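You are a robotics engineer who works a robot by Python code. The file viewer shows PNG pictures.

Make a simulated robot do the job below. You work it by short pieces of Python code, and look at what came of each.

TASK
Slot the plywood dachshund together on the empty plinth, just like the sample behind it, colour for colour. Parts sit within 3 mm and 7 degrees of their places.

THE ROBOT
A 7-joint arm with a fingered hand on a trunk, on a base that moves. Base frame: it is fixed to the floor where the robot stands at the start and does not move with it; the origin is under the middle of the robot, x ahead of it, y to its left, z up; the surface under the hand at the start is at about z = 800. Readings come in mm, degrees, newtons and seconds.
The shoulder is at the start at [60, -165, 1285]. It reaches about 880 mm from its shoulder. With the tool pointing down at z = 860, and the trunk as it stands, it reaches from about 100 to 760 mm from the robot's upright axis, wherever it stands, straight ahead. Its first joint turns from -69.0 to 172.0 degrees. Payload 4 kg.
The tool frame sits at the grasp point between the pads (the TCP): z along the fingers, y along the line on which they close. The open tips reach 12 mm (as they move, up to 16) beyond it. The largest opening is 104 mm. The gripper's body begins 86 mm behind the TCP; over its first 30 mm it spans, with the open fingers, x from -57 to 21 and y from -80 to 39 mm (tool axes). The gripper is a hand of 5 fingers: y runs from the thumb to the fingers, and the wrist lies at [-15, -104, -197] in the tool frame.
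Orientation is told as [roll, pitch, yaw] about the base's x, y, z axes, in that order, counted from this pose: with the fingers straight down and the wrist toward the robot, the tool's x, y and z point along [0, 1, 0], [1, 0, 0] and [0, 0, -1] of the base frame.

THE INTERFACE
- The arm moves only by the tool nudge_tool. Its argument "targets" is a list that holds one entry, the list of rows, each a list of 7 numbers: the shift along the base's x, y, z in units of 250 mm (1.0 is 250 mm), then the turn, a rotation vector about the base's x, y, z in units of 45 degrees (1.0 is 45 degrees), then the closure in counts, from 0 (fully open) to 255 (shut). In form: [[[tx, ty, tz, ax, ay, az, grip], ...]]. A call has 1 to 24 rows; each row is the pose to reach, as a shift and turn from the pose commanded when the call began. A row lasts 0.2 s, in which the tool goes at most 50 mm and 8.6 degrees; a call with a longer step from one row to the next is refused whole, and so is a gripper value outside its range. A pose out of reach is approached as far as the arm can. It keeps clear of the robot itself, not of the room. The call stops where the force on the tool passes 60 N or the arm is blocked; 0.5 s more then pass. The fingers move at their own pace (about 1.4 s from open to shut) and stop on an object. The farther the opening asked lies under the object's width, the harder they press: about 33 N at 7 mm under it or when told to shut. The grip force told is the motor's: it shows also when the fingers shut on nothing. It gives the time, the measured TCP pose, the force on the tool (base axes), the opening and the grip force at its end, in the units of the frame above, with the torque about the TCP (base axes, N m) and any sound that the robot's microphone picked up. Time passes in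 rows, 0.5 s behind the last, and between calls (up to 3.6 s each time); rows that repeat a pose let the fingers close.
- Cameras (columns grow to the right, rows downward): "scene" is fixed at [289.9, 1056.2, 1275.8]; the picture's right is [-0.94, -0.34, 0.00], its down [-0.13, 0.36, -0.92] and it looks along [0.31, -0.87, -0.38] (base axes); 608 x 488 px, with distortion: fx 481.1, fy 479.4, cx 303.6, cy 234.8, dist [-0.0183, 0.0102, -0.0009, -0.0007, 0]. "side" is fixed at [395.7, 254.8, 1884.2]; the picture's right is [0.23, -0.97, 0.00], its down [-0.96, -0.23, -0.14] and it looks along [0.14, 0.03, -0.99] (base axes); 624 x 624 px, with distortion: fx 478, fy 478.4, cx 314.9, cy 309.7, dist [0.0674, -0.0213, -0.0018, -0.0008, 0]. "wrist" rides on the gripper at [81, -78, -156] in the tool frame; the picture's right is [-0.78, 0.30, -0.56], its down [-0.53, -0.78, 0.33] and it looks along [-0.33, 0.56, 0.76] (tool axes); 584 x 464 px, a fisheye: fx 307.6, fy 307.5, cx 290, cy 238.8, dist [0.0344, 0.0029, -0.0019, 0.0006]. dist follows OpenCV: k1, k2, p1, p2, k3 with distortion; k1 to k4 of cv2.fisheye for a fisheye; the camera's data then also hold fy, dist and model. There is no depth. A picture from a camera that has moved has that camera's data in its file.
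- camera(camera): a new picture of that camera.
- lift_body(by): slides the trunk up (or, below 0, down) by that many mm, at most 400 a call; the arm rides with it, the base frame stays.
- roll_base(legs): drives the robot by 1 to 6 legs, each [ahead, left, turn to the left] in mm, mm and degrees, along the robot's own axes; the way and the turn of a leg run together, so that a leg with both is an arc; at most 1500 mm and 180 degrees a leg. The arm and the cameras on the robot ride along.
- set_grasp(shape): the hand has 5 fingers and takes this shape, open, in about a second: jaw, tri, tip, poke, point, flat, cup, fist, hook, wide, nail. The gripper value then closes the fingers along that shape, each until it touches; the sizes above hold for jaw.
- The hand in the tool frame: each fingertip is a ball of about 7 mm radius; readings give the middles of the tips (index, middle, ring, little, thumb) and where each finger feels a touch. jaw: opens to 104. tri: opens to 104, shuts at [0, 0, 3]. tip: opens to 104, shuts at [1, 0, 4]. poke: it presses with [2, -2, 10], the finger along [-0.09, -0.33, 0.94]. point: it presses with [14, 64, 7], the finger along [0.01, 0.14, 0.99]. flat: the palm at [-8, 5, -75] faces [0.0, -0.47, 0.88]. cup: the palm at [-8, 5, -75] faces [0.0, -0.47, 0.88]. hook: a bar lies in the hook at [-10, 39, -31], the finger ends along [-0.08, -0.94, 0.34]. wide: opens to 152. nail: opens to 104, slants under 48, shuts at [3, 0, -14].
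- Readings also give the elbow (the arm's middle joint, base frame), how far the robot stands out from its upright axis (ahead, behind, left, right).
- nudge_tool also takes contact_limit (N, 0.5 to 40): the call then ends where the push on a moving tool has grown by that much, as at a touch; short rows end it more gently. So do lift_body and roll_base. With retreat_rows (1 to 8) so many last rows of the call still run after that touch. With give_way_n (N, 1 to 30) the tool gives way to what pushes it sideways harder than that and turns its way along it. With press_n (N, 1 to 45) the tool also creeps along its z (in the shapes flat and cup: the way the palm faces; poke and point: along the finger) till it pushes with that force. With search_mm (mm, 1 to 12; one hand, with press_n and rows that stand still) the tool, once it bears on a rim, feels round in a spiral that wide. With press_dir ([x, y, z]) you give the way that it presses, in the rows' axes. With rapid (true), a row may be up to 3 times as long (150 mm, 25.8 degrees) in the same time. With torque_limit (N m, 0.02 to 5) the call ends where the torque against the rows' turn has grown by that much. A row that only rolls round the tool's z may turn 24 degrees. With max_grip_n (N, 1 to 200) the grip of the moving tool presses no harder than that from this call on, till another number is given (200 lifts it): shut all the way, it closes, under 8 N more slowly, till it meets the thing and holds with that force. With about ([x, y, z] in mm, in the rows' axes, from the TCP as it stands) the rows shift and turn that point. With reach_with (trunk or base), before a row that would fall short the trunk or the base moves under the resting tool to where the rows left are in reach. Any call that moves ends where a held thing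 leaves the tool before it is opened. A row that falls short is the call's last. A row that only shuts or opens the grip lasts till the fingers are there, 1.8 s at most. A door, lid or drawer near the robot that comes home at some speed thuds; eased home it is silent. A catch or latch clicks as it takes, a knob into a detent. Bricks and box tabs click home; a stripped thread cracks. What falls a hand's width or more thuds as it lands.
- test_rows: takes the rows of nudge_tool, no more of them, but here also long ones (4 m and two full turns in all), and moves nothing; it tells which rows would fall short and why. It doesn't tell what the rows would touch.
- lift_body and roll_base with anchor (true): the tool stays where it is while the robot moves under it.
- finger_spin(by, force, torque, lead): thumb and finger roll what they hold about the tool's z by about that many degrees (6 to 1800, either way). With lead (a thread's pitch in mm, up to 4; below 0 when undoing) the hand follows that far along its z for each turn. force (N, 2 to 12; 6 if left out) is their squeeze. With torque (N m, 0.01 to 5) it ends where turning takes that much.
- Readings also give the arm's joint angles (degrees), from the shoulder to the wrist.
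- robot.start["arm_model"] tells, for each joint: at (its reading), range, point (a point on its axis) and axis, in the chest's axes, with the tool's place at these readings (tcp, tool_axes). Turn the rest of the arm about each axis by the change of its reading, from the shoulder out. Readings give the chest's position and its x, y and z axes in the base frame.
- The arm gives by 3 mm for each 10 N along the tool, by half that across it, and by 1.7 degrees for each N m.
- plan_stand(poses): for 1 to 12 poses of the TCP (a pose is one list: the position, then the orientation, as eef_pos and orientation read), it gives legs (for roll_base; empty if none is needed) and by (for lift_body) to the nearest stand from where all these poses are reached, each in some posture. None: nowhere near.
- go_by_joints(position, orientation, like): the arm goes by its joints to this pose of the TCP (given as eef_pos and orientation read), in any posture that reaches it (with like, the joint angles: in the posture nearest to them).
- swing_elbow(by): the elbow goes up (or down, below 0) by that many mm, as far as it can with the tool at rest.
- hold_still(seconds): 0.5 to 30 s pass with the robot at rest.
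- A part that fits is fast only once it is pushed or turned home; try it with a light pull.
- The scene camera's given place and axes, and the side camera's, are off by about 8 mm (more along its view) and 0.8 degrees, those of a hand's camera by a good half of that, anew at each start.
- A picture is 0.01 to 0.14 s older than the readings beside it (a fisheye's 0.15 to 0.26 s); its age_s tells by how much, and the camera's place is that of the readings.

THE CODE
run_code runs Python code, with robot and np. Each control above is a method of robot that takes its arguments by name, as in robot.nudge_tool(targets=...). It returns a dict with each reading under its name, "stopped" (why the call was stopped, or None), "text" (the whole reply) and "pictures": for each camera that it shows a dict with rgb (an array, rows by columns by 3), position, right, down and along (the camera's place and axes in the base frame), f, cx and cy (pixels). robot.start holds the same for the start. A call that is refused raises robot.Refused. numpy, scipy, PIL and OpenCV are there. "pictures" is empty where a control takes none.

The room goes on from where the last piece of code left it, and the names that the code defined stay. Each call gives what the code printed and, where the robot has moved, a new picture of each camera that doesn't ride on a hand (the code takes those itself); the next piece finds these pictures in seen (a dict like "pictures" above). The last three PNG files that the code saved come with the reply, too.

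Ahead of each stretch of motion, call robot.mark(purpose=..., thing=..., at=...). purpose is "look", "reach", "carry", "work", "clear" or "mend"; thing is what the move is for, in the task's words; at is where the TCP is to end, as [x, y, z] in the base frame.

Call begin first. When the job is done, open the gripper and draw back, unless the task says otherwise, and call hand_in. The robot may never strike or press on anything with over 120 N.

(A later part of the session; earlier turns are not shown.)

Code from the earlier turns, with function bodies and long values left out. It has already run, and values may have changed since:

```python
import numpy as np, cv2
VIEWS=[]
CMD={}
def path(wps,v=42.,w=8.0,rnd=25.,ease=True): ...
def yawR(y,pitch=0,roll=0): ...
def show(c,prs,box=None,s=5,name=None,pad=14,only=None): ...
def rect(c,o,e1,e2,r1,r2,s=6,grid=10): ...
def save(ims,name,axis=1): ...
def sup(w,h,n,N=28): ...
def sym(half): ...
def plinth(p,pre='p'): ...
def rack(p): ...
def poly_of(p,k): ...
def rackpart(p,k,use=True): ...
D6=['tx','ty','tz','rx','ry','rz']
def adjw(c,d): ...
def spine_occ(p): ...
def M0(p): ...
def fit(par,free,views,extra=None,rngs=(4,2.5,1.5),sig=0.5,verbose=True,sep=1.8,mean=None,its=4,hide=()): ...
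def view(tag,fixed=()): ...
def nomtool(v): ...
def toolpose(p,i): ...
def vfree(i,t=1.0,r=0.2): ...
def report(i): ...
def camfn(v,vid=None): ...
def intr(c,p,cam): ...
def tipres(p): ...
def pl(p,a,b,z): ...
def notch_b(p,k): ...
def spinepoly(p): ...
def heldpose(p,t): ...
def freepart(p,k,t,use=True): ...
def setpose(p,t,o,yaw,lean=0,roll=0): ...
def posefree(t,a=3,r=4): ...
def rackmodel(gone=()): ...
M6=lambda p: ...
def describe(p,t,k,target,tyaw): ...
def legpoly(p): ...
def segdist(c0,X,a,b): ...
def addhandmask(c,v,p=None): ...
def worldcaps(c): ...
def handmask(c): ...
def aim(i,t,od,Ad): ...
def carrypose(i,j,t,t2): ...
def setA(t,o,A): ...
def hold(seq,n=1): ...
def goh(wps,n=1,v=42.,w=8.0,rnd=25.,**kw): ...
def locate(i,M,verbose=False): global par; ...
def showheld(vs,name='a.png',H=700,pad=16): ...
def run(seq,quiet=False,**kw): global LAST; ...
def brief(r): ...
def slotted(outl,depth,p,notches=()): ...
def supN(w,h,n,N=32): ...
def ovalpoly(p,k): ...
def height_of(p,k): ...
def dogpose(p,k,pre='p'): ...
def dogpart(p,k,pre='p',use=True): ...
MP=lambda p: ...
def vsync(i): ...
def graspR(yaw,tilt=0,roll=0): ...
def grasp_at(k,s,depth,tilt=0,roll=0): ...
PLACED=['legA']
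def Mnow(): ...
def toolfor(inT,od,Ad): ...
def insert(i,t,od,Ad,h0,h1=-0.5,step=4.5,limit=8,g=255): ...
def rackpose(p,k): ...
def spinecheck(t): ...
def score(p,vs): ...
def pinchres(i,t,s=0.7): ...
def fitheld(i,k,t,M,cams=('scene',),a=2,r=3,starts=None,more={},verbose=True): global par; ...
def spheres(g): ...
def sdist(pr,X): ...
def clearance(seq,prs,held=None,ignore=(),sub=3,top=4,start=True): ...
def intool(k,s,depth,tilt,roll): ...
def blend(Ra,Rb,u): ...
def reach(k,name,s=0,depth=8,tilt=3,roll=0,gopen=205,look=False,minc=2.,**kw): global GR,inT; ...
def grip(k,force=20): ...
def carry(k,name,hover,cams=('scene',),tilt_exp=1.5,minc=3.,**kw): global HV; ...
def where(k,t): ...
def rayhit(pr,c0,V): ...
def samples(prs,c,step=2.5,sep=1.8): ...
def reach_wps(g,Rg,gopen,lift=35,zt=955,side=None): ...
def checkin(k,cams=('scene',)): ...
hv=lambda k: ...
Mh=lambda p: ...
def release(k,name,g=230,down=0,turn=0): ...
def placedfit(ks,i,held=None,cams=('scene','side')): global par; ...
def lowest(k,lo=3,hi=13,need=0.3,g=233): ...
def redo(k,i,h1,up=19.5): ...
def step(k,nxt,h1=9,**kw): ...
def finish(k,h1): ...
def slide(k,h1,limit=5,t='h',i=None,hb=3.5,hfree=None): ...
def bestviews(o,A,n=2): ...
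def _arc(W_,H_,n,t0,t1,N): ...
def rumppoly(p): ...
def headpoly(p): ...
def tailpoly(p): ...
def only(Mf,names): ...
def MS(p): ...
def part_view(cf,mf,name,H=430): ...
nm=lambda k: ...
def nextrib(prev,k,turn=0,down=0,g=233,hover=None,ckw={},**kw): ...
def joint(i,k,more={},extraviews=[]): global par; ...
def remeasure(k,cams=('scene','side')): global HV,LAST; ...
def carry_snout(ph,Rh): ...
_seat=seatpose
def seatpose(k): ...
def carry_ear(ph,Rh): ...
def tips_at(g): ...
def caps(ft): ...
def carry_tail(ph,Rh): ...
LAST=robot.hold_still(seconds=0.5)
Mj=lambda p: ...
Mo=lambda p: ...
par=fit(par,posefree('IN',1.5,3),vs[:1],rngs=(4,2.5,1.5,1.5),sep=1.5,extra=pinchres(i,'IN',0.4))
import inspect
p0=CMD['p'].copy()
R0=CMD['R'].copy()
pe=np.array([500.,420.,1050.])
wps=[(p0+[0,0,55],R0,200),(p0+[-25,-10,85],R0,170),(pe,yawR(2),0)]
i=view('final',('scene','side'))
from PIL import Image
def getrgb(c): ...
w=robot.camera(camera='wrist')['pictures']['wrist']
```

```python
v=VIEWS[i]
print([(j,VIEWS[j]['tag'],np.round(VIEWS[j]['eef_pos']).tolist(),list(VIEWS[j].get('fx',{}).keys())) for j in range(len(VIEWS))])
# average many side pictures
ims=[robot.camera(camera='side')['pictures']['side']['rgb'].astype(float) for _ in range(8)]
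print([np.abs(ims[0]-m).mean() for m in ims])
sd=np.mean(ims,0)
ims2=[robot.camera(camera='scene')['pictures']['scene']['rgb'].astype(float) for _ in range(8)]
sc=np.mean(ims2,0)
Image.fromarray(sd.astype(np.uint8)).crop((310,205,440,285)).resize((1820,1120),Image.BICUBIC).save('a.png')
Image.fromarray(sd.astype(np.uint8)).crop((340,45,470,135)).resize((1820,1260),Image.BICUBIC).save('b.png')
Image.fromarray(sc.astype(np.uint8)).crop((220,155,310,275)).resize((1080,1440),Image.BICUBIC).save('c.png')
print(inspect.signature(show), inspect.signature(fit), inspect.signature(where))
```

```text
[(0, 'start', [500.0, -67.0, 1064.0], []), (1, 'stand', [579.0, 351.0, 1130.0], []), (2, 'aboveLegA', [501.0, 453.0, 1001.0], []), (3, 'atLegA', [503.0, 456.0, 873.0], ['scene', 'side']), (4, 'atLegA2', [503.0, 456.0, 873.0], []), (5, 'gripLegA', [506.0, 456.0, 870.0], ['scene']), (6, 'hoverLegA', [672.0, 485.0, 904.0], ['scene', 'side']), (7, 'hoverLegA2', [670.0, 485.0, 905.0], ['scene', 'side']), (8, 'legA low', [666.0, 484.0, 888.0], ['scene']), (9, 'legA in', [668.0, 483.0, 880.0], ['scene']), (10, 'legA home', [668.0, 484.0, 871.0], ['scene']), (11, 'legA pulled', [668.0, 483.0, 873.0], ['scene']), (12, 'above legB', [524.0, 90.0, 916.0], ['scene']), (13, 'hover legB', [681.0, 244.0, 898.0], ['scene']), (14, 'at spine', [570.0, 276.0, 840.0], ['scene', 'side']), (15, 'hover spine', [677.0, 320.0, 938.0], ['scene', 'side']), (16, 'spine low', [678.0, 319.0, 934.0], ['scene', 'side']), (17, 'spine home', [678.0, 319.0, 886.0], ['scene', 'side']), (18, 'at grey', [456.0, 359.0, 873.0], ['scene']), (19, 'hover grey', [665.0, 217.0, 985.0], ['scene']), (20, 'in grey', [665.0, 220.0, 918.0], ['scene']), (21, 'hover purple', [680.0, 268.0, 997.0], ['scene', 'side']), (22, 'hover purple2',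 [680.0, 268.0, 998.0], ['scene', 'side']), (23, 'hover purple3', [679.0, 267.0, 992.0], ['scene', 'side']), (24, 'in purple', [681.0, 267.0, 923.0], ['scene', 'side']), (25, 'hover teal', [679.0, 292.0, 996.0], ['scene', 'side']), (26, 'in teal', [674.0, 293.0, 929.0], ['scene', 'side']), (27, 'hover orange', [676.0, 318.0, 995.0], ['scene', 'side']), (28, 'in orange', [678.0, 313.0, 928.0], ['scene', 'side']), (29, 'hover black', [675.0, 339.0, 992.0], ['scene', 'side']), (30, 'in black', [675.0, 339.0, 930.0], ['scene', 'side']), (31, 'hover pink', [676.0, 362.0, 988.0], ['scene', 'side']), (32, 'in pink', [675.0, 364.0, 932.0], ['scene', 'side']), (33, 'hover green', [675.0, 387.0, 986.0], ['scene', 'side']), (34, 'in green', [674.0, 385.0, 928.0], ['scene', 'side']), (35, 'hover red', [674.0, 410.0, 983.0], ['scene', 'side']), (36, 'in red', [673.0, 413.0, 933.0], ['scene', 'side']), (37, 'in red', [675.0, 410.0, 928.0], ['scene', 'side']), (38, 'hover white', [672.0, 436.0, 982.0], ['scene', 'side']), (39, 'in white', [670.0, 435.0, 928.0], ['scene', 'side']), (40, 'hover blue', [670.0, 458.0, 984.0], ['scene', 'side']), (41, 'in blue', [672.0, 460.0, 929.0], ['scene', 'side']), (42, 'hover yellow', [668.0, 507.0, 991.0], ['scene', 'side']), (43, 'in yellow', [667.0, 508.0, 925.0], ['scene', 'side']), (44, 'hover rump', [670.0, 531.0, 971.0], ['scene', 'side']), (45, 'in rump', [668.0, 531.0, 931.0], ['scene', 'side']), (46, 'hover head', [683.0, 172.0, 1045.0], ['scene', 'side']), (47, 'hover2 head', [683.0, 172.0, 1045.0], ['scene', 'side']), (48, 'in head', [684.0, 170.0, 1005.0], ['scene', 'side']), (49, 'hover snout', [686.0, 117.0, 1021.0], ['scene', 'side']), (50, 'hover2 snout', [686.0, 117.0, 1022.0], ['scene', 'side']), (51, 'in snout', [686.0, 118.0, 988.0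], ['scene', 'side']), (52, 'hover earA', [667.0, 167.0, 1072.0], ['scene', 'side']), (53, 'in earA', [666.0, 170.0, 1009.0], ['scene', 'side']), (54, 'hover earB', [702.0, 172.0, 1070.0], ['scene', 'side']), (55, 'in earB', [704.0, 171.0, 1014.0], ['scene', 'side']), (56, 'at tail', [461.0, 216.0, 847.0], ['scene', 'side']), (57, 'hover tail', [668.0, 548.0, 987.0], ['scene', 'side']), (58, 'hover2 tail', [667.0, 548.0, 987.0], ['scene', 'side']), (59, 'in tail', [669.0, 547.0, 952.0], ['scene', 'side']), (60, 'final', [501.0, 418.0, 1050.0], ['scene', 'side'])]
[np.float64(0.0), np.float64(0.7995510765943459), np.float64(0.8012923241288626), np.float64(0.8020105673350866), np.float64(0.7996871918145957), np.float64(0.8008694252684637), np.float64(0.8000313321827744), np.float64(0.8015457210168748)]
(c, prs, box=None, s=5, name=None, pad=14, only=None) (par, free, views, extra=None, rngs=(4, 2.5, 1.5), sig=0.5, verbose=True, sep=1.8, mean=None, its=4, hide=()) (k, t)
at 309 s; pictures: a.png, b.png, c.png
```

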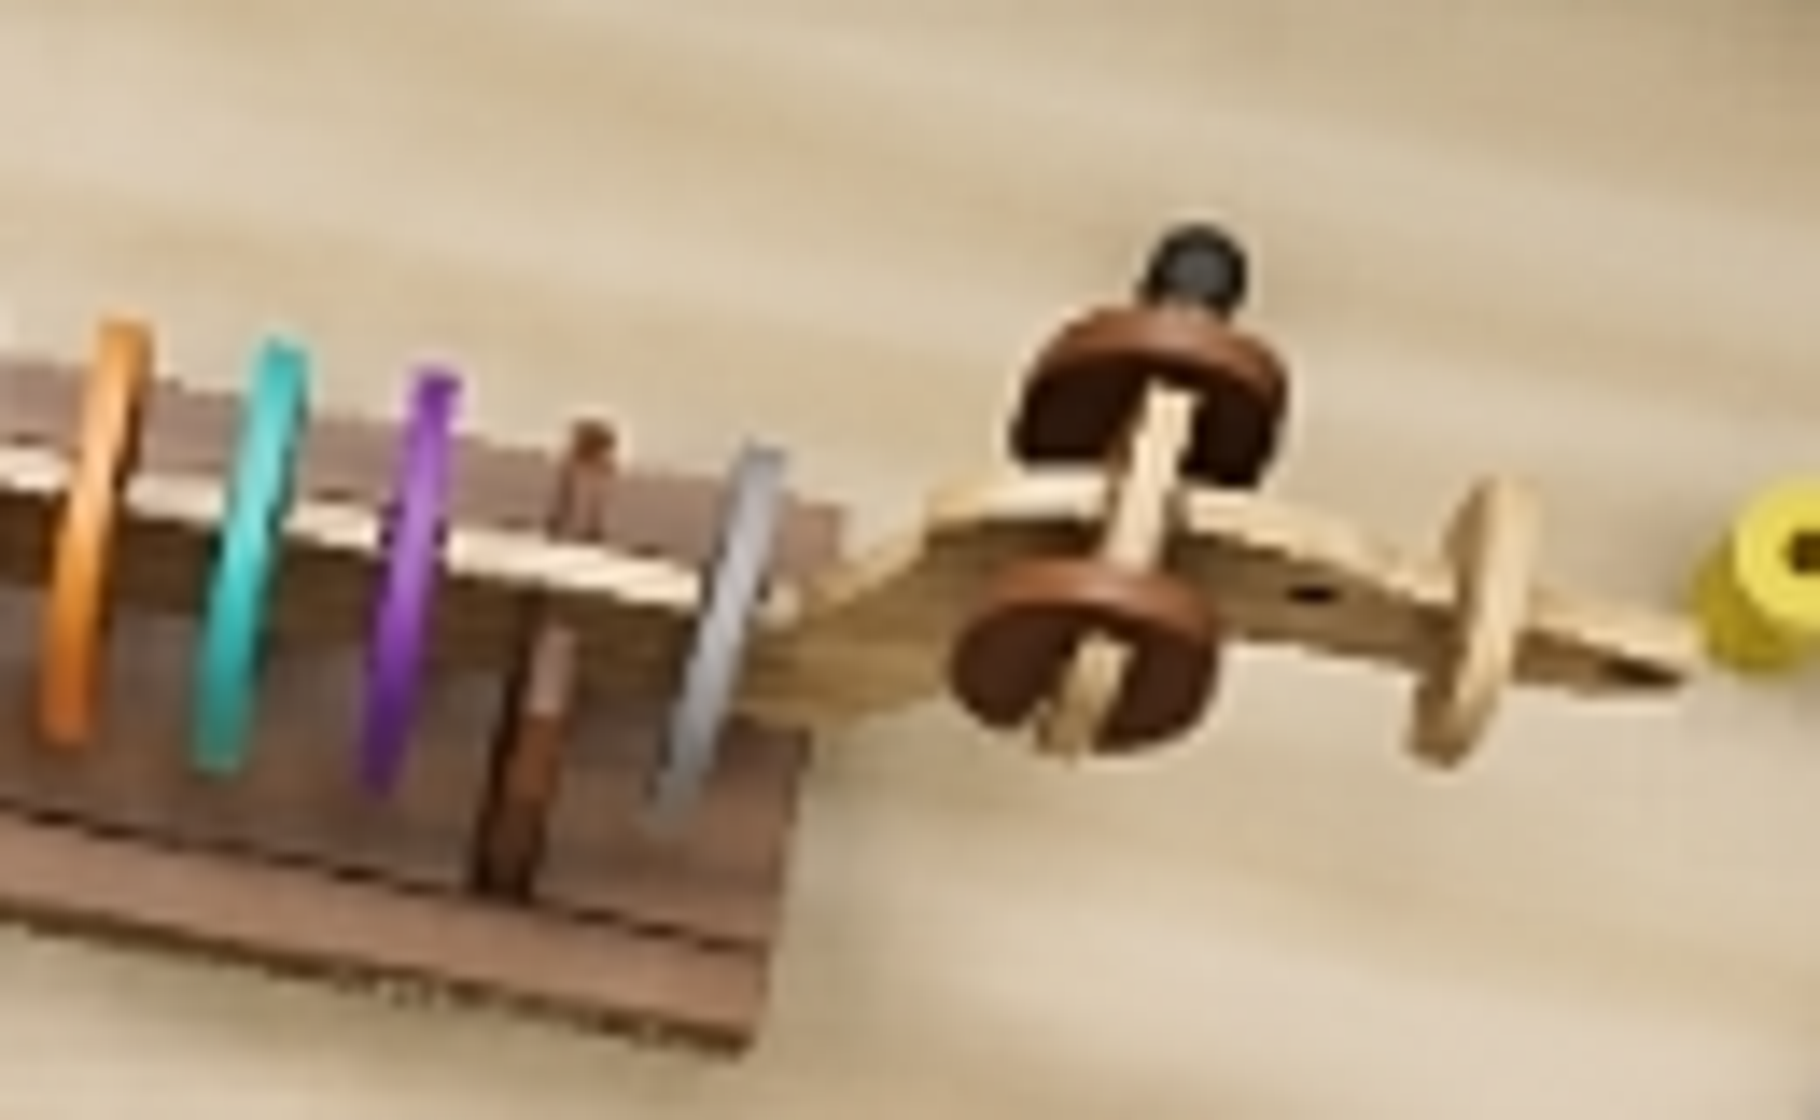

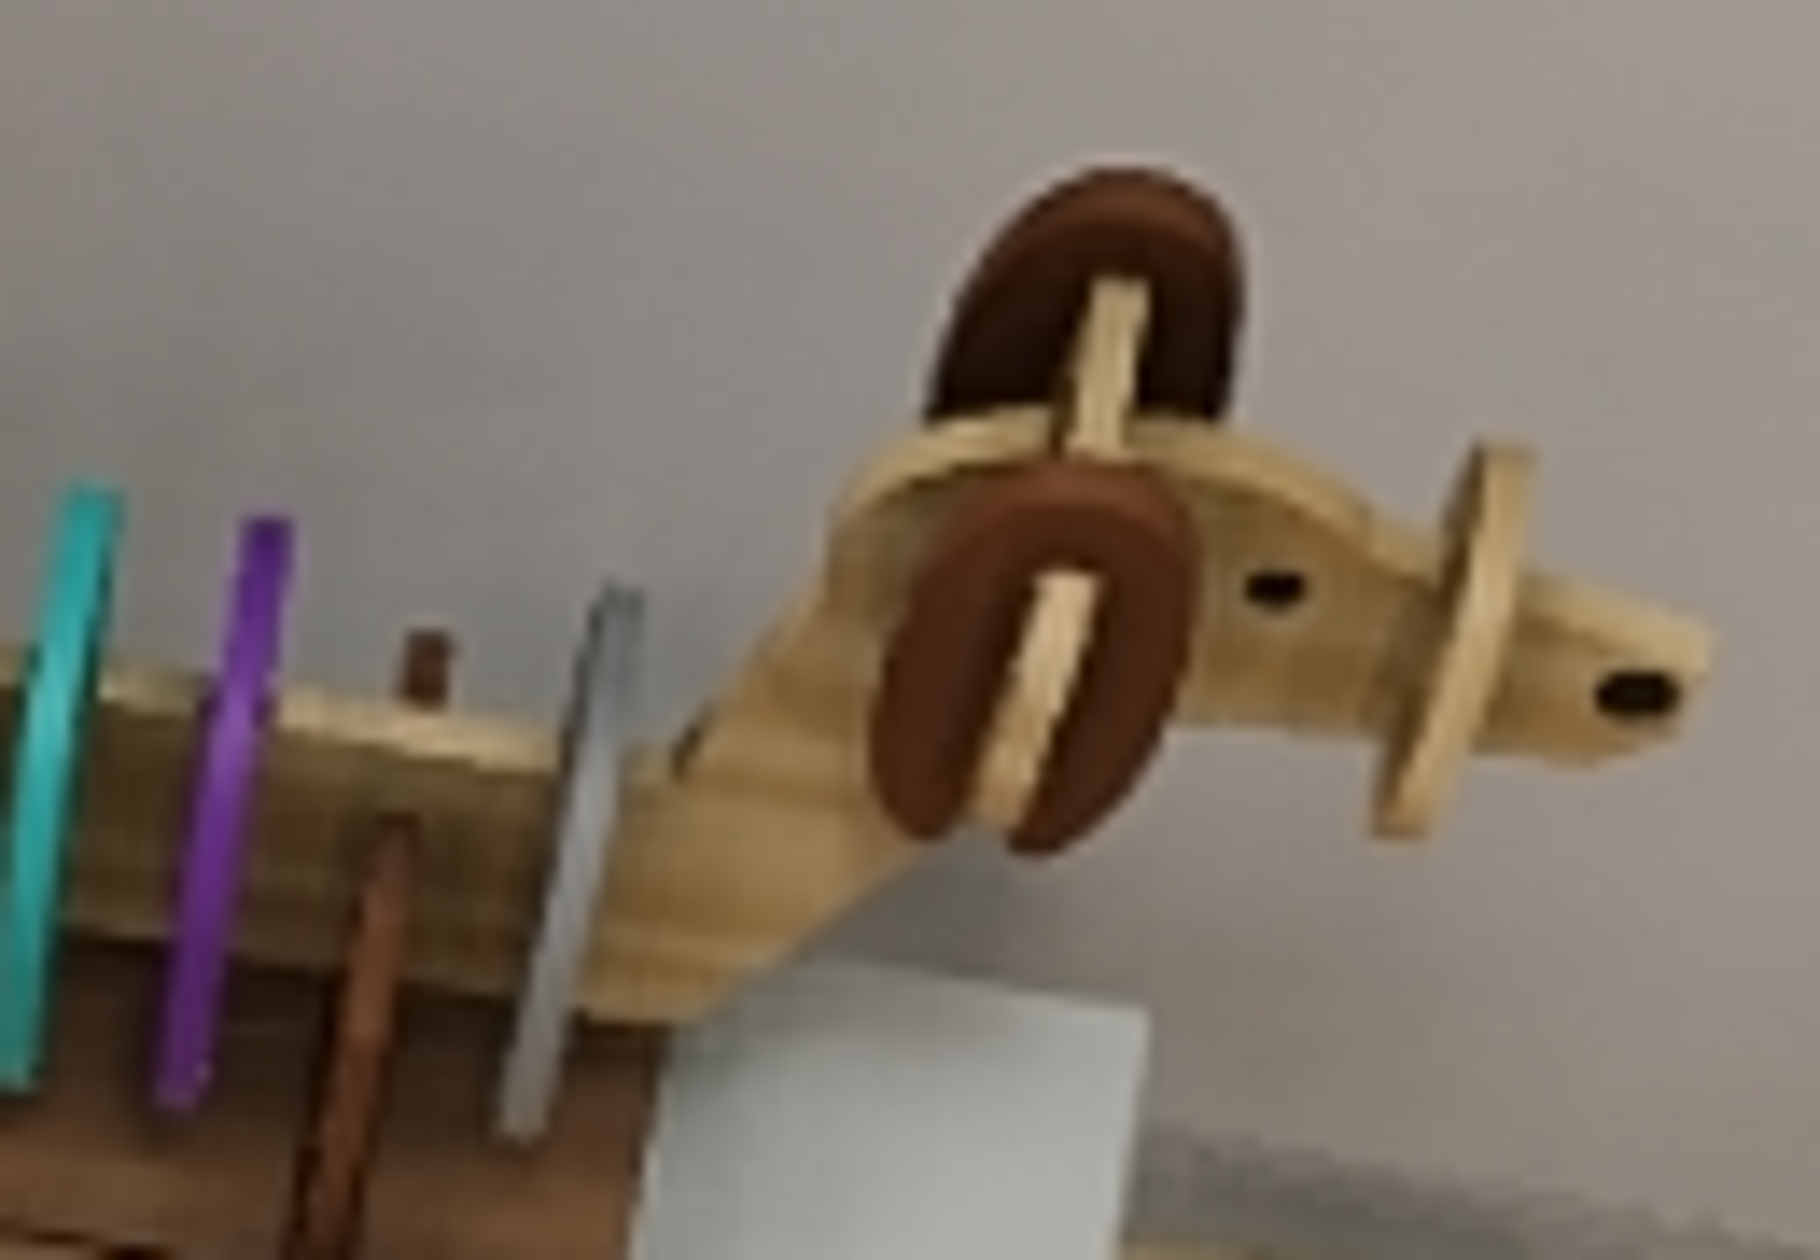

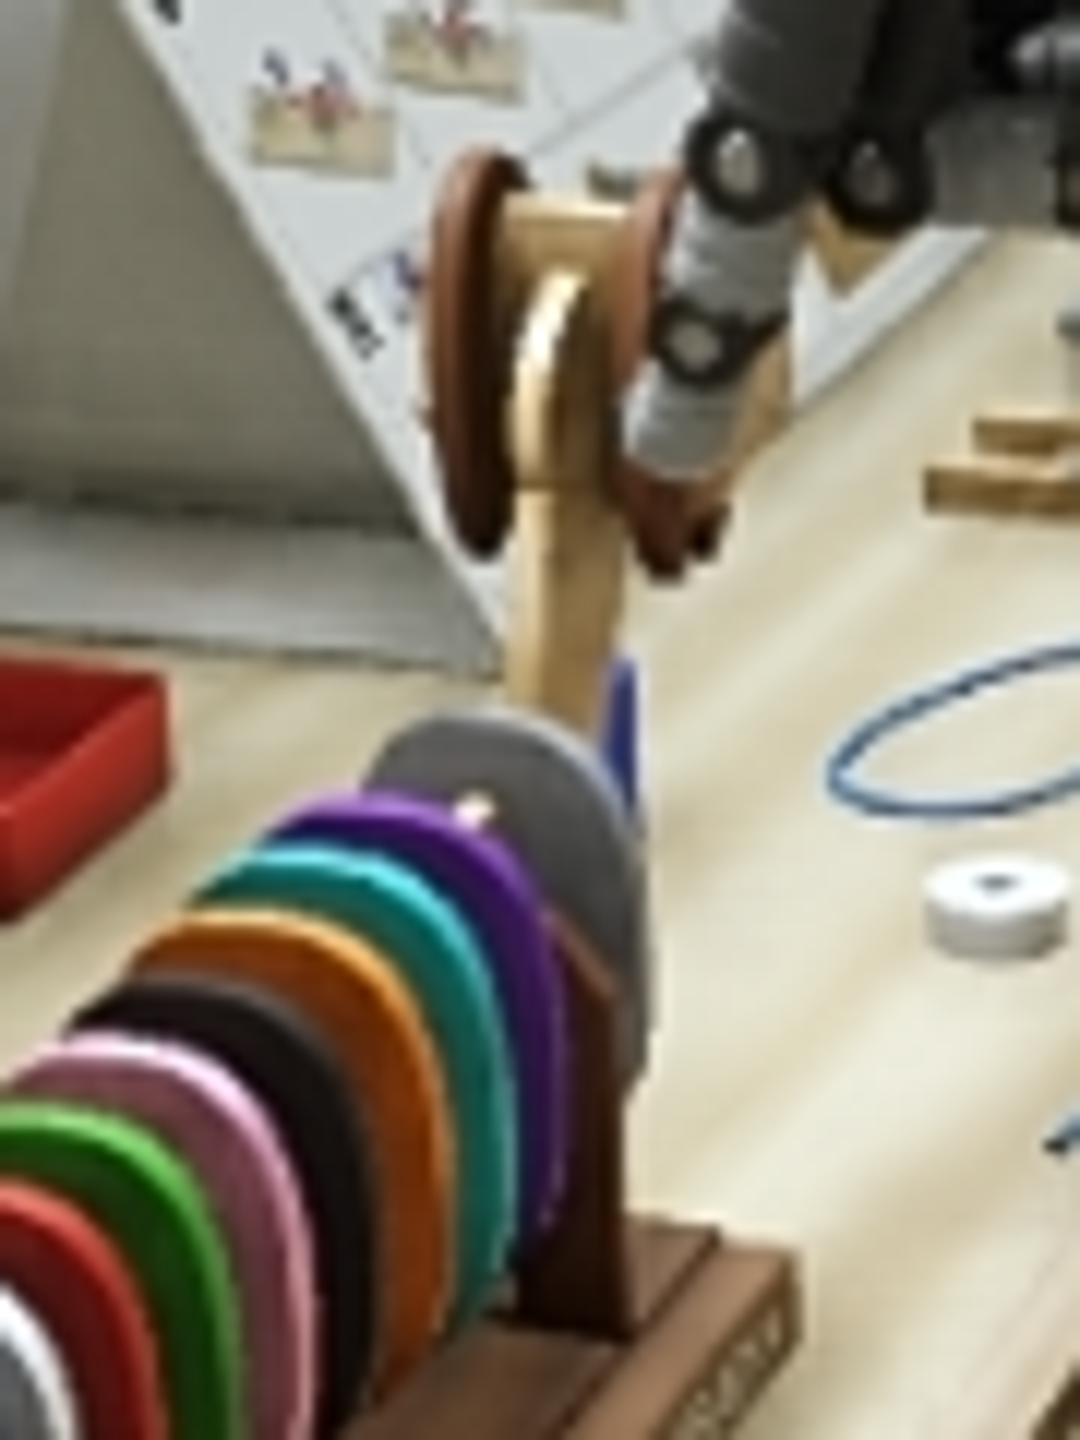

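```python
from scipy.spatial.transform import Rotation as Rot
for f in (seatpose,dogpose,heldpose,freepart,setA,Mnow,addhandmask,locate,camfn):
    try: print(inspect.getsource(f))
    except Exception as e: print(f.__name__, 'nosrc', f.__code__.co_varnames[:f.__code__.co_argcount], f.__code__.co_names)
def absoff(k,p=None):
    p=p or par
    a=heldpose(p,'P'+k); b=dogpose(p,k)
    return a,b
print(absoff('head')); print(seatpose('earA'),dogpose(par,'earA'))
```

```text
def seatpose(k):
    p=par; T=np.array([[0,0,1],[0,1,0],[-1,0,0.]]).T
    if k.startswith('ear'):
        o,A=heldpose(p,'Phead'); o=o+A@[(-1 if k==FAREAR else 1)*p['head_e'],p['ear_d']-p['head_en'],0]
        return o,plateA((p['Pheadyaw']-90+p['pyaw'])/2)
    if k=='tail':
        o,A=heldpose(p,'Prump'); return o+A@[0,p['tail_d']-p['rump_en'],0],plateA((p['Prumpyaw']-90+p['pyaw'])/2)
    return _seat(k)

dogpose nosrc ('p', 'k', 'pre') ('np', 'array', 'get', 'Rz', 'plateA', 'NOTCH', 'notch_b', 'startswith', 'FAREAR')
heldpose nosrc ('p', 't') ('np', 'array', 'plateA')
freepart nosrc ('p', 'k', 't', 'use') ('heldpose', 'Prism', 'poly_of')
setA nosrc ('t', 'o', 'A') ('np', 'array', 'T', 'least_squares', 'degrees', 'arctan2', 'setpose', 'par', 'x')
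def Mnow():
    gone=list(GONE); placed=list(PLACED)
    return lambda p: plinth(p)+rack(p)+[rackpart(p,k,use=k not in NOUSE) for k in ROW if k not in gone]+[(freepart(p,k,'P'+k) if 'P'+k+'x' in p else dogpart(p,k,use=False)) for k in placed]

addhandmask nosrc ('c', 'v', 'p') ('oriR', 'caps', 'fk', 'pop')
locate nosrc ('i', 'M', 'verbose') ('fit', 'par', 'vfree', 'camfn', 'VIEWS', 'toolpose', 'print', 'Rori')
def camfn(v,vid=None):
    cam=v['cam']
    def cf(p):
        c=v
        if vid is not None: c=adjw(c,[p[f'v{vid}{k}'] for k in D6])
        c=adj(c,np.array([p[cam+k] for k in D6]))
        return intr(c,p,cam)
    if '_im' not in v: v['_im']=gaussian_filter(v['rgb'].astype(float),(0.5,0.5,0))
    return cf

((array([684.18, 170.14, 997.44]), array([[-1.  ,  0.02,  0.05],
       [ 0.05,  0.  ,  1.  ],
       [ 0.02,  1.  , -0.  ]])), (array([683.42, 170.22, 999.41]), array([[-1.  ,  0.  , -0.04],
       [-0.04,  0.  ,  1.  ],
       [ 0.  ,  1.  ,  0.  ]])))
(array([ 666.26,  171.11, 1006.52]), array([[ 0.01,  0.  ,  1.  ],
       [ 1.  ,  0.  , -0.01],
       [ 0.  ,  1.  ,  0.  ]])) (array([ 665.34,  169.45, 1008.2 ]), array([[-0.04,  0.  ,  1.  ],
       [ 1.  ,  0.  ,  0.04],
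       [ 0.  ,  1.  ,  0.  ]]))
at 309 s; pictures: none, as the robot has not moved
```

```python
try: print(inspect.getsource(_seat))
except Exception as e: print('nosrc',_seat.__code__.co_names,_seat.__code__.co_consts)
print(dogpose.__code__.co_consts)
print({k:round(float(x),2) for k,x in par.items() if not (k[0]=='v' and k[1].isdigit()) and not k.startswith('P') and not k.startswith('h') or k.startswith('head')})
print([k for k in par if k.startswith('Pspine') or k.startswith('Pleg')])
def absrep(k,p=None,t=None):
    p=p or par
    o,A=heldpose(p,t or 'P'+k); o0,A0=dogpose(p,k)
    rv=np.degrees(Rot.from_matrix(A@A0.T).as_rotvec())
    print(f'{k:7s} d',np.round(o-o0,2),'rot',np.round(rv,2),'tot',round(np.linalg.norm(rv),2))
for k in PLACED:
    if 'P'+k+'x' in par: absrep(k)
```

```text
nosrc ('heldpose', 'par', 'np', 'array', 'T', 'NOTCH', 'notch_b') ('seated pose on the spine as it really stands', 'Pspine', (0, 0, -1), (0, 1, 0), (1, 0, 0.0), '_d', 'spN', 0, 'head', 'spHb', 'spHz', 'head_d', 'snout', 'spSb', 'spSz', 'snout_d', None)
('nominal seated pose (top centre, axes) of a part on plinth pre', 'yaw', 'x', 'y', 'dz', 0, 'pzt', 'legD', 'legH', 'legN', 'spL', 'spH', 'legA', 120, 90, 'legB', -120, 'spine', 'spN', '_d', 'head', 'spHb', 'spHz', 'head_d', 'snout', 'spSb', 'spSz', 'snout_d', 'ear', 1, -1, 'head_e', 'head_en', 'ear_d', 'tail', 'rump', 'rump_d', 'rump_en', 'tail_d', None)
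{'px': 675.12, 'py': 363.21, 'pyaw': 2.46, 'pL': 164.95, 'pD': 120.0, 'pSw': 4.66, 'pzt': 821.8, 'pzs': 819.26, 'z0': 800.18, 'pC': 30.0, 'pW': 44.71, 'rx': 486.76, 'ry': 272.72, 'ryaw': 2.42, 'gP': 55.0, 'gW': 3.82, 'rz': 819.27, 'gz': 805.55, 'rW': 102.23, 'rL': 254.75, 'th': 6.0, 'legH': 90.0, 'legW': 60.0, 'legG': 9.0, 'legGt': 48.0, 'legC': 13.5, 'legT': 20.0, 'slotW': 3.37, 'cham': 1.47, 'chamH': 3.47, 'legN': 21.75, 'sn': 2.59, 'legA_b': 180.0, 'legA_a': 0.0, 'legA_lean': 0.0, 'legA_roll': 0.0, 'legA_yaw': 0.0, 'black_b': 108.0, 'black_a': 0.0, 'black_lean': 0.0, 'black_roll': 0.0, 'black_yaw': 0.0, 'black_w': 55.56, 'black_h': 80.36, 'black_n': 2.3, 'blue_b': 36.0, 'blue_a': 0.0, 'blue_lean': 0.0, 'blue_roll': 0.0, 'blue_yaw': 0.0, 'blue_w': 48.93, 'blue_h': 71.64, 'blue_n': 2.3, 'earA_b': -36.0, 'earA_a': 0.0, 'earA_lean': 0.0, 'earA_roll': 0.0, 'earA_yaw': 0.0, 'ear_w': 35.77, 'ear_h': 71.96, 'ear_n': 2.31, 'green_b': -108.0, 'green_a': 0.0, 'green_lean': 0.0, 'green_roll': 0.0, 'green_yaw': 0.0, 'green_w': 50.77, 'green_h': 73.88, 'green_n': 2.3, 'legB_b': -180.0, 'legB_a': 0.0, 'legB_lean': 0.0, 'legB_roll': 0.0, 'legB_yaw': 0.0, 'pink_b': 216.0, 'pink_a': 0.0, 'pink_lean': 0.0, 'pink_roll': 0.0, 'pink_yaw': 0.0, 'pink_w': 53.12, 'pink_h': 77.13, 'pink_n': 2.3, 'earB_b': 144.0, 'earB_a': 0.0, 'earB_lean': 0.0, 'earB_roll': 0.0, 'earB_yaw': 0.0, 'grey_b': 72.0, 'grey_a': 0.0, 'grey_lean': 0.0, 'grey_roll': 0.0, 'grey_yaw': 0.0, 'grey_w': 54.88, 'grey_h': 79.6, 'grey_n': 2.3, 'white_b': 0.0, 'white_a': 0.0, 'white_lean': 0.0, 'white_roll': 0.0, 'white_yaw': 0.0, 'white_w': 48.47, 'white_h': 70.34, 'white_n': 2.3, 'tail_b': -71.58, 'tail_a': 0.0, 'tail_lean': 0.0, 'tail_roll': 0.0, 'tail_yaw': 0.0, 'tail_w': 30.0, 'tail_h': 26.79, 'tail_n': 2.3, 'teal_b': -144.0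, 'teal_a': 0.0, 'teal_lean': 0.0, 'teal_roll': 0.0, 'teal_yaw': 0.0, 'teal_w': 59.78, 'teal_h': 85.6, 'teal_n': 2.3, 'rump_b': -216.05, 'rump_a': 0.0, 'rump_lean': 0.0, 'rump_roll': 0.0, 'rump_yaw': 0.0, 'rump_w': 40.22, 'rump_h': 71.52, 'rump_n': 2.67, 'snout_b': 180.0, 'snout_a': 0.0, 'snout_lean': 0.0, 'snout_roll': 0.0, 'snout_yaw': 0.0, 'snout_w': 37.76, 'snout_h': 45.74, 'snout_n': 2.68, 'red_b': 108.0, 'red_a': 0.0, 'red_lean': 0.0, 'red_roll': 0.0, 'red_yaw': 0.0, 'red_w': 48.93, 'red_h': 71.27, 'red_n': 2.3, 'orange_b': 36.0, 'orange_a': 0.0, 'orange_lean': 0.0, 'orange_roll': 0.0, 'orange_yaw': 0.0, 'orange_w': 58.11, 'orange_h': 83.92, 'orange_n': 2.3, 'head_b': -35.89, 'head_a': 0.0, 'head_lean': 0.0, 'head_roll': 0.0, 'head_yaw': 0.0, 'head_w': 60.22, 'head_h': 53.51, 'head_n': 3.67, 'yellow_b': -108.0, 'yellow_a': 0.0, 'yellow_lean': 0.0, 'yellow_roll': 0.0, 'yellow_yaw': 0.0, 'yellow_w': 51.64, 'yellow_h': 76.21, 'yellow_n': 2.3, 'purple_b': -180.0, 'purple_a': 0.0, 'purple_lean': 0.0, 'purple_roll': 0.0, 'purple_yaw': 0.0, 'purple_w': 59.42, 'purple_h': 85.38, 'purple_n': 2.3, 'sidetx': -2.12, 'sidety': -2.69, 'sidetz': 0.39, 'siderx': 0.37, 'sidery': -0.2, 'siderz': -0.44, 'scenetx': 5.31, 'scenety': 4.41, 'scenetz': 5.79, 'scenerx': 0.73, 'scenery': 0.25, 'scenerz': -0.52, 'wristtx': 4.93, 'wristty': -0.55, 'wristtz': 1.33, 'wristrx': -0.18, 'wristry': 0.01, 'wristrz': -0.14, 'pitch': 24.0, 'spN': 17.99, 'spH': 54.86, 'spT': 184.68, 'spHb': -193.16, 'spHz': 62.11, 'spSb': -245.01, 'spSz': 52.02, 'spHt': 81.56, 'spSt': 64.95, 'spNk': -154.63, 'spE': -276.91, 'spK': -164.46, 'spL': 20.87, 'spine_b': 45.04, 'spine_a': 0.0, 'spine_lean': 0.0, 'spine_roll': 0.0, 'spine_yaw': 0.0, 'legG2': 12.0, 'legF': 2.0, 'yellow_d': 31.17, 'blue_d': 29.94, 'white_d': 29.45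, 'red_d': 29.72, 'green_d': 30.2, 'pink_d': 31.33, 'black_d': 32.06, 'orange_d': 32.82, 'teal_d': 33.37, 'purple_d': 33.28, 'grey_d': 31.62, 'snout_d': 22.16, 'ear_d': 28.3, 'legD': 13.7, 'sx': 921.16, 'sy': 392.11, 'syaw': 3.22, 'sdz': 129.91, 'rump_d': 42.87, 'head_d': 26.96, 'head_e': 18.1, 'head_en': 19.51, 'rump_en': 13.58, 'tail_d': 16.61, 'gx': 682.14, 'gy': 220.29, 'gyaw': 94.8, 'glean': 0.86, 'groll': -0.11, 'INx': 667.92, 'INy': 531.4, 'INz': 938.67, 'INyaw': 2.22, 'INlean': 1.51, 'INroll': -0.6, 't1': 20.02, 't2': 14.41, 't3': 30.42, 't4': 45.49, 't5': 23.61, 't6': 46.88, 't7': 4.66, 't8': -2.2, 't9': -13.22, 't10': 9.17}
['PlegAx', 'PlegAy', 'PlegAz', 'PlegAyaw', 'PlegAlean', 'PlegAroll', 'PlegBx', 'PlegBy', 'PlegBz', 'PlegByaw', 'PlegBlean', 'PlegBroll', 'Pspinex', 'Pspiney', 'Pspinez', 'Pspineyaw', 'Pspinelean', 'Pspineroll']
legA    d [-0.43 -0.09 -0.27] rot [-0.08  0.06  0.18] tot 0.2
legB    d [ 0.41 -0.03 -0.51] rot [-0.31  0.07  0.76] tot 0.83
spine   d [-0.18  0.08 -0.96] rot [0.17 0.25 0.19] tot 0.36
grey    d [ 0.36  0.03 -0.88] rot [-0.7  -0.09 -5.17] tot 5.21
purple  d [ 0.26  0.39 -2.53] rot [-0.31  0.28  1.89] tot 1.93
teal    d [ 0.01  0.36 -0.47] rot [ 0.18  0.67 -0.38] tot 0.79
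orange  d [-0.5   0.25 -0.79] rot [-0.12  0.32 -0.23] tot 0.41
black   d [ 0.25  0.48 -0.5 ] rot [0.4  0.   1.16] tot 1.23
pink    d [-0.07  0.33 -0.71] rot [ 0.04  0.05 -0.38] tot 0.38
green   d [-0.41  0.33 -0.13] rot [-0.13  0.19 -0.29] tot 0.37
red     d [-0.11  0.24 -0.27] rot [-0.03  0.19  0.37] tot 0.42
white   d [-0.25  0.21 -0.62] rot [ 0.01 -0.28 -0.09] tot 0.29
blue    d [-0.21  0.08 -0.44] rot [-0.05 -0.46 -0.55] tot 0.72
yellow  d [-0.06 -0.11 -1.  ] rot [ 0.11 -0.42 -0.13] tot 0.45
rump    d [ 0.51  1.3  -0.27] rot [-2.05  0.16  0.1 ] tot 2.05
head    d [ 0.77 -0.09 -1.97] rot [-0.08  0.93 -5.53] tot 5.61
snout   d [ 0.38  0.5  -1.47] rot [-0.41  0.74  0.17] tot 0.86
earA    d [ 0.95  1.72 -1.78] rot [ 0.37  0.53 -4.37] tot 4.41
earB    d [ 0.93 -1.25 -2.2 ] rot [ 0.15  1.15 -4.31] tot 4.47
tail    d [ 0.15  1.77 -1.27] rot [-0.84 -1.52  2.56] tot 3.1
at 309 s; pictures: none, as the robot has not moved
```

```python
import copy
M=Mnow()
def headbox(c,P,r):
    pass
ims=[]
for j in (55,56,59):
    c=camfn(VIEWS[j],j)(par)
    try:
        im=show(c,[q for q in M(par) if q.name in ('head','earA','earB','grey','snout')],s=8,name=f'h{j}.png')
    except Exception as e: print(j,e)
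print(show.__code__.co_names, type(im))
```

```text
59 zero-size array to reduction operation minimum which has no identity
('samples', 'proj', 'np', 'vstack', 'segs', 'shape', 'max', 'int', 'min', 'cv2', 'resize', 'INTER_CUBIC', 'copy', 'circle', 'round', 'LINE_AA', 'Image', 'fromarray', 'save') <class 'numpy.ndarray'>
at 309 s; pictures: h55.png, h56.png
```

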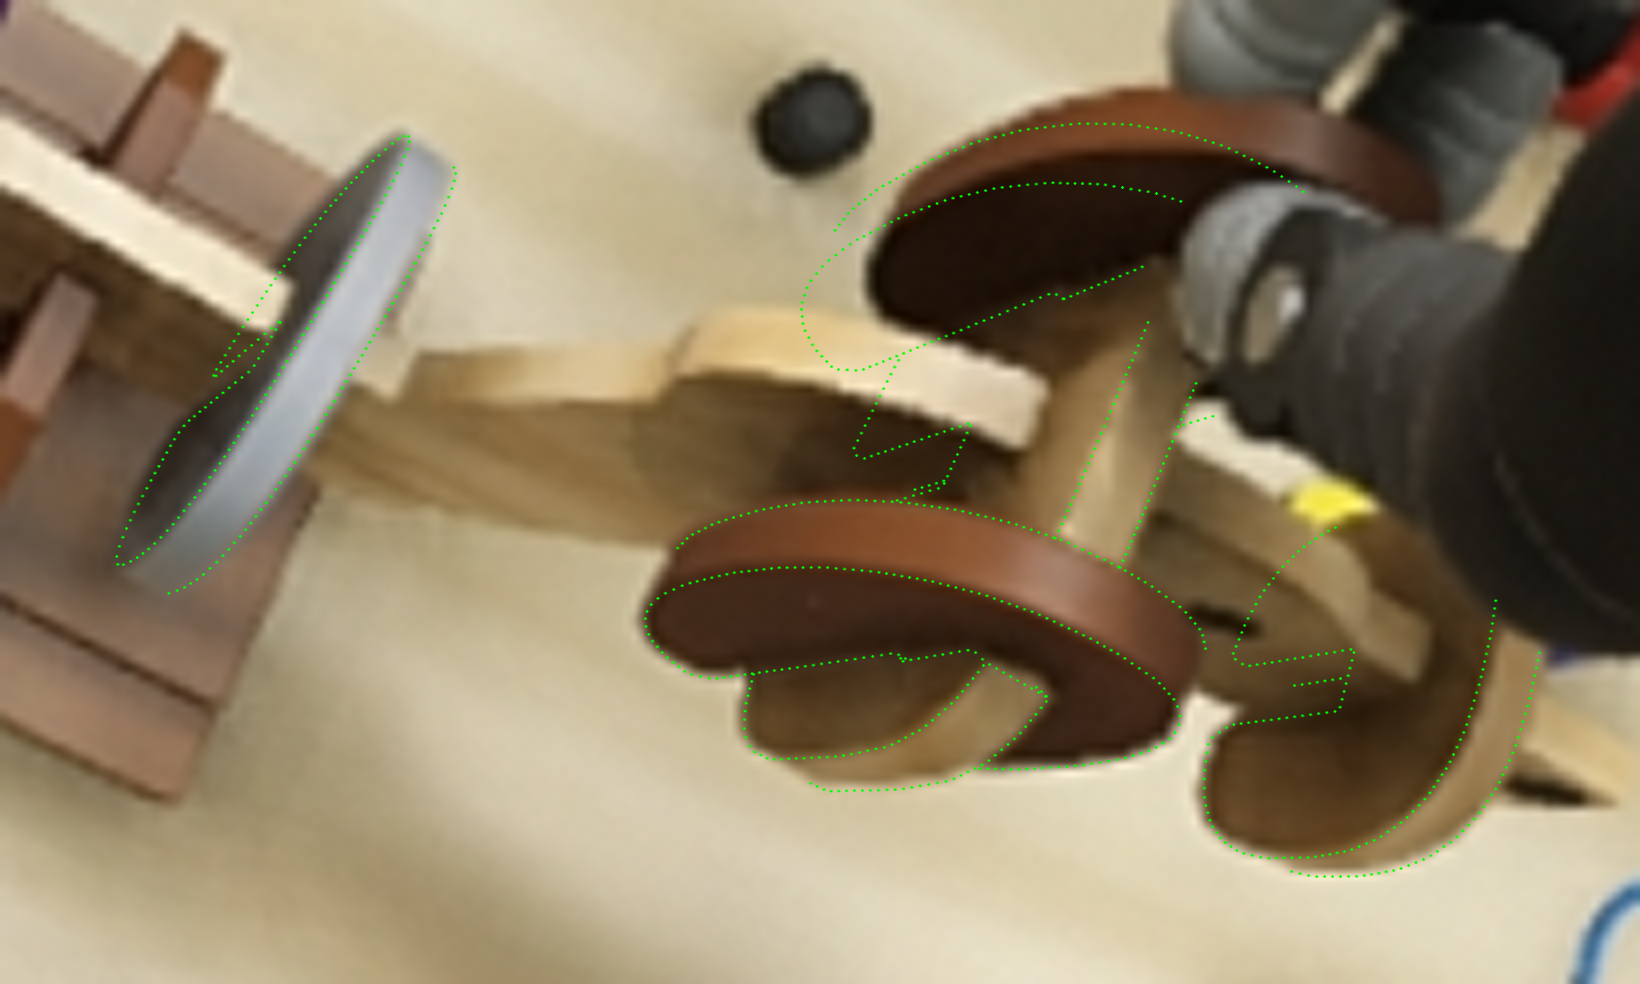

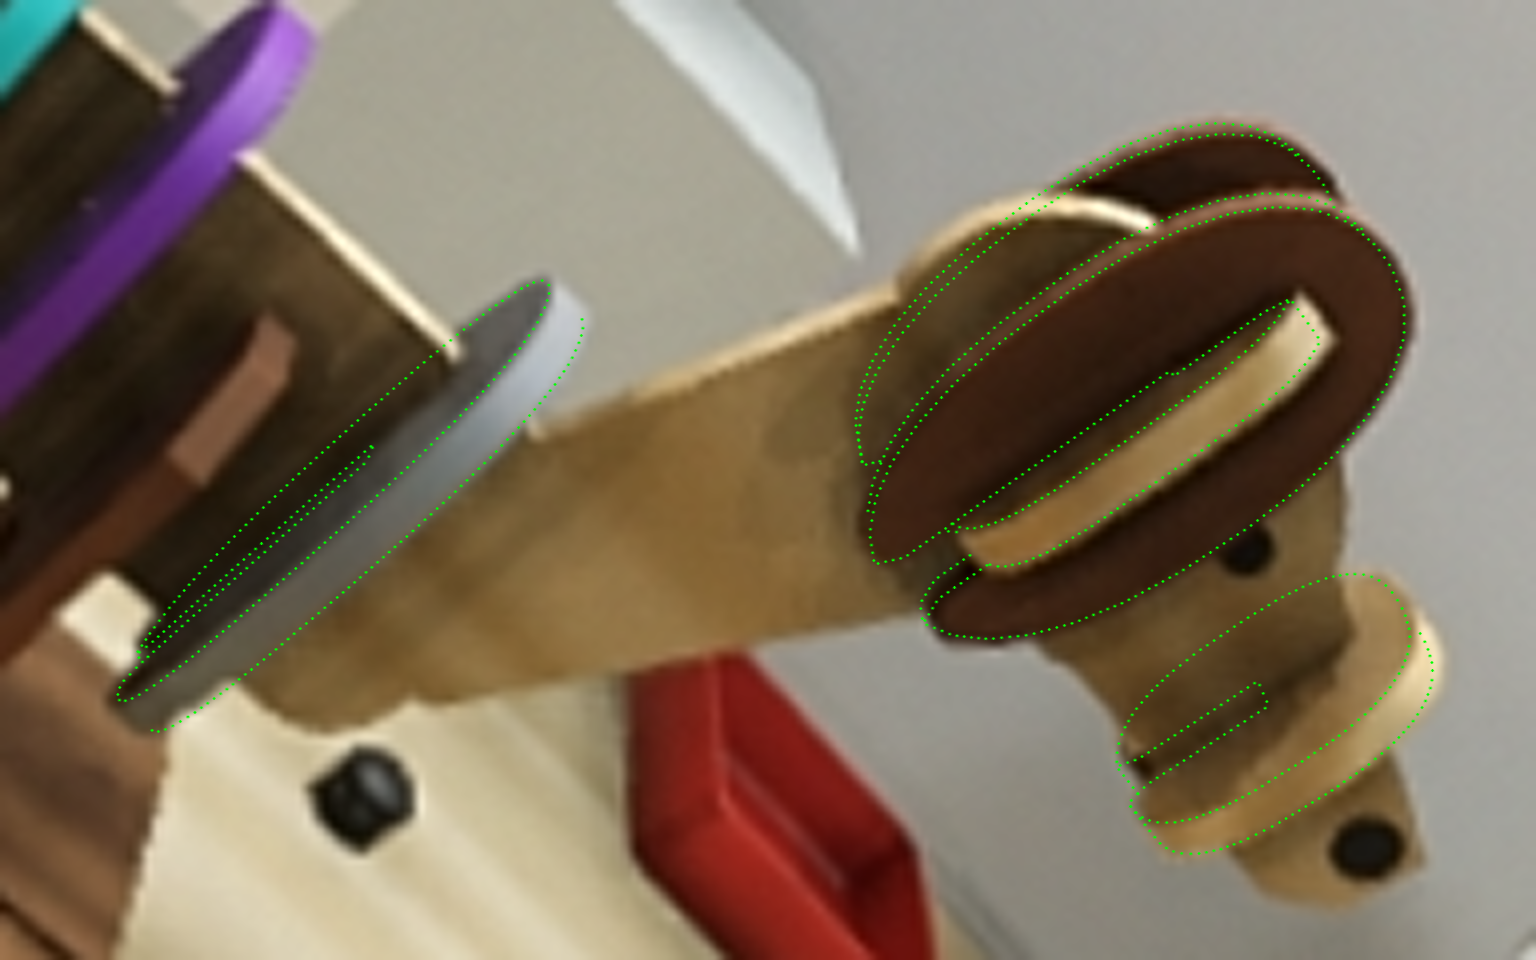

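```python
def joint(ks,js,fixed=True,p0=None,excl={}):
    p=dict(p0 or par)
    M=Mnow()
    vs=[];fr={}
    for j in js:
        def Mx(p,j=j):
            L=[]
            for q in M(p):
                if q.name=='tail' and j<60: continue
                if q.name in excl.get(j,()): q.use=False
                if q.name not in PLACED: continue
                if q.name not in ks+['spine','legB','purple','snout','teal']: q.use=False
                L.append(q)
            return L
        vs.append((camfn(VIEWS[j],j),Mx))
        for k in D6: fr[f'v{j}{k}']=1.0 if k[0]=='t' else 0.3
    if fixed:
        for cam,im in (('side',sd),('scene',sc)):
            c=dict(VIEWS[60]['fx'][cam]); c['rgb']=im; c.pop('_im',None)
            def My(p):
                L=[q for q in M(p) if q.name in PLACED]
                for q in L: q.use=q.name in ks
                return L
            vs.append((camfn(c),My))
    for k in ks: fr.update({'P'+k+'x':1,'P'+k+'y':1.5,'P'+k+'z':2,'P'+k+'yaw':10,'P'+k+'lean':3,'P'+k+'roll':2})
    p=fit(p,fr,vs,rngs=(3,2,1.5,1.5),sep=1.5,verbose=False)
    for k in ks: absrep(k,p)
    return p
print([q.name for q in Mnow()(par)])
ks=['head','earA','earB','grey']
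print('55+56+fixed'); pj=joint(ks,[55,56],True,excl={55:('earB',)})
print('55+56'); _=joint(ks,[55,56],False,excl={55:('earB',)})
print('56+fixed'); _=joint(ks,[56],True)
print('fixed'); _=joint(ks,[],True)
```

```text
['plinth', 'rail', 'rail', 'rack', 'legA', 'legB', 'spine', 'grey', 'purple', 'teal', 'orange', 'black', 'pink', 'green', 'red', 'white', 'blue', 'yellow', 'rump', 'head', 'snout', 'earA', 'earB', 'tail']
55+56+fixed
head    d [ 1.46 -0.17 -2.18] rot [ 0.06  1.48 -5.46] tot 5.65
earA    d [ 1.2   2.1  -1.71] rot [ 0.08  0.73 -4.96] tot 5.01
earB    d [ 0.71 -2.43 -1.89] rot [ 1.33  1.58 -6.96] tot 7.26
grey    d [ 0.25  0.28 -1.17] rot [-0.08  0.1  -4.38] tot 4.38
55+56
head    d [ 1.57 -0.41 -2.5 ] rot [ 0.32  1.59 -5.54] tot 5.77
earA    d [ 1.24  2.07 -1.65] rot [ 0.02  0.71 -4.95] tot 5.0
earB    d [ 0.74 -2.34 -1.76] rot [ 0.4   1.62 -7.53] tot 7.71
grey    d [ 0.26  0.27 -1.19] rot [ 0.03  0.69 -4.37] tot 4.43
56+fixed
head    d [ 0.56 -0.06 -1.13] rot [-0.42  1.06 -5.87] tot 5.98
earA    d [ 0.9   2.22 -1.57] rot [-0.3   0.84 -4.29] tot 4.39
earB    d [ 0.71 -2.3  -1.99] rot [ 1.04  1.38 -6.54] tot 6.76
grey    d [ 0.17  0.2  -1.11] rot [-0.26 -0.39 -4.55] tot 4.58
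fixed
head    d [ 0.71  0.01 -1.77] rot [-0.41  1.02 -6.06] tot 6.15
earA    d [ 1.03  1.87 -1.99] rot [ 0.34  0.55 -4.19] tot 4.24
earB    d [ 0.94 -1.2  -2.23] rot [ 0.45  1.24 -4.14] tot 4.34
grey    d [ 0.25  0.33 -0.75] rot [-1.45 -0.44 -4.9 ] tot 5.13
at 309 s; pictures: none, as the robot has not moved
```

```python
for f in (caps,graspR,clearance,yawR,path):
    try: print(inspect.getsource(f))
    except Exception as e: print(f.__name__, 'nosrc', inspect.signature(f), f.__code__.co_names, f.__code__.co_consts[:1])
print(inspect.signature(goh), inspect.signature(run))
print(LAST['fingertips'], LAST['joint angles'])
q=[q for q in Mnow()(pj) if q.name=='head'][0]
print(vars(q).keys())
print(np.round(poly_of(par,'head'),1).tolist())
print(np.round(graspR(2,15,0),3))
```

```text
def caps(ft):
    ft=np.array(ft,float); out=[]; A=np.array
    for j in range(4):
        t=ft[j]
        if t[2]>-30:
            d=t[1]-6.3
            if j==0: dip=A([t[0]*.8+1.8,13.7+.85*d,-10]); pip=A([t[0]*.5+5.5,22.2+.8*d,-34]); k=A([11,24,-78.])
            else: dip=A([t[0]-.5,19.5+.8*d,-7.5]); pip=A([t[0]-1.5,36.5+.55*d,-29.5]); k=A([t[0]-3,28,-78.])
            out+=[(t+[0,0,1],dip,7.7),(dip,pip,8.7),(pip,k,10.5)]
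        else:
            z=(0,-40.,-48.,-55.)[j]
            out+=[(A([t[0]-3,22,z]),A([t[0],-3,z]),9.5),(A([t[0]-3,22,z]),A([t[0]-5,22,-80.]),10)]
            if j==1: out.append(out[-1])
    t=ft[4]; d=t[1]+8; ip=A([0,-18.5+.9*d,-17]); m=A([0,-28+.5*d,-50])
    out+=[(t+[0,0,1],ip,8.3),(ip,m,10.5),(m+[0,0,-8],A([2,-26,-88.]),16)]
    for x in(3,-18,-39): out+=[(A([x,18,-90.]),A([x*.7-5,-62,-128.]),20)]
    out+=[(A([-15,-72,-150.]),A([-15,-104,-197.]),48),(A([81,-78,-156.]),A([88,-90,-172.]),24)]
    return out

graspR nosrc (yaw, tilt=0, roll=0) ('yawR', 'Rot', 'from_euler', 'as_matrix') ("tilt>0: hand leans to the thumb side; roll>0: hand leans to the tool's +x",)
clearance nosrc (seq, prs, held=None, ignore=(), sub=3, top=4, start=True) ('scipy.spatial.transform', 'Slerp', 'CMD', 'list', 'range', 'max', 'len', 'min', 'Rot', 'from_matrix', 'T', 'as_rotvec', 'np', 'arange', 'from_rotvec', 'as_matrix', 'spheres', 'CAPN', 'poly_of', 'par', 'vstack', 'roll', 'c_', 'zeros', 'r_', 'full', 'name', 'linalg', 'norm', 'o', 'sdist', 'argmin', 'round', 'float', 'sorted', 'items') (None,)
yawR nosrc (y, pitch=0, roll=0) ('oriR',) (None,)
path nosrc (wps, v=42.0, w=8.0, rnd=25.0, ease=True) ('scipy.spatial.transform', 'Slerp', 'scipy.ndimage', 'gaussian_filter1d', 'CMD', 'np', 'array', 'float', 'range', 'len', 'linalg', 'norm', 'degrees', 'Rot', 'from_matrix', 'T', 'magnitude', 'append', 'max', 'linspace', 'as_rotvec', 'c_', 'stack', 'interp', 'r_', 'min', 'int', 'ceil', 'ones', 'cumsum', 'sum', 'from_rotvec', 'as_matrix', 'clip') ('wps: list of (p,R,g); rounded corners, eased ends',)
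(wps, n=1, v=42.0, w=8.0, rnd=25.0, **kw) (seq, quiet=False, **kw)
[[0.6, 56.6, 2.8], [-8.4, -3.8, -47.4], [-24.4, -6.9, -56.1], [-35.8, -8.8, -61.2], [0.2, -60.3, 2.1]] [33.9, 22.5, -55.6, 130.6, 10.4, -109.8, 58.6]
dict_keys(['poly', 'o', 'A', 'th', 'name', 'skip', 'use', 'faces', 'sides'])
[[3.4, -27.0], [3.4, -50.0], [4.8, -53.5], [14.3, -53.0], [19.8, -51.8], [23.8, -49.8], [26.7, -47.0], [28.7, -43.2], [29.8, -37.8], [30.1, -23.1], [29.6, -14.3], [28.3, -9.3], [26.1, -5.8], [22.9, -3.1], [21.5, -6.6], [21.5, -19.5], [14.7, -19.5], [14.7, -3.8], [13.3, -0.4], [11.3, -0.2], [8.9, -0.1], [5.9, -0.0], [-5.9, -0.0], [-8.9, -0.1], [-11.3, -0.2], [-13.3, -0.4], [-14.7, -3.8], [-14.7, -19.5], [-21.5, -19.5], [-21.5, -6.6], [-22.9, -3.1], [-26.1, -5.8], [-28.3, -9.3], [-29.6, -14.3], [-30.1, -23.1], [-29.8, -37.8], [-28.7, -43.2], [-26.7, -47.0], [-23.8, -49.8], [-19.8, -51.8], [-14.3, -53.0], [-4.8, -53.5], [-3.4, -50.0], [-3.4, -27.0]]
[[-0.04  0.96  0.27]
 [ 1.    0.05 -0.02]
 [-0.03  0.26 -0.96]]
at 309 s; pictures: none, as the robot has not moved
```

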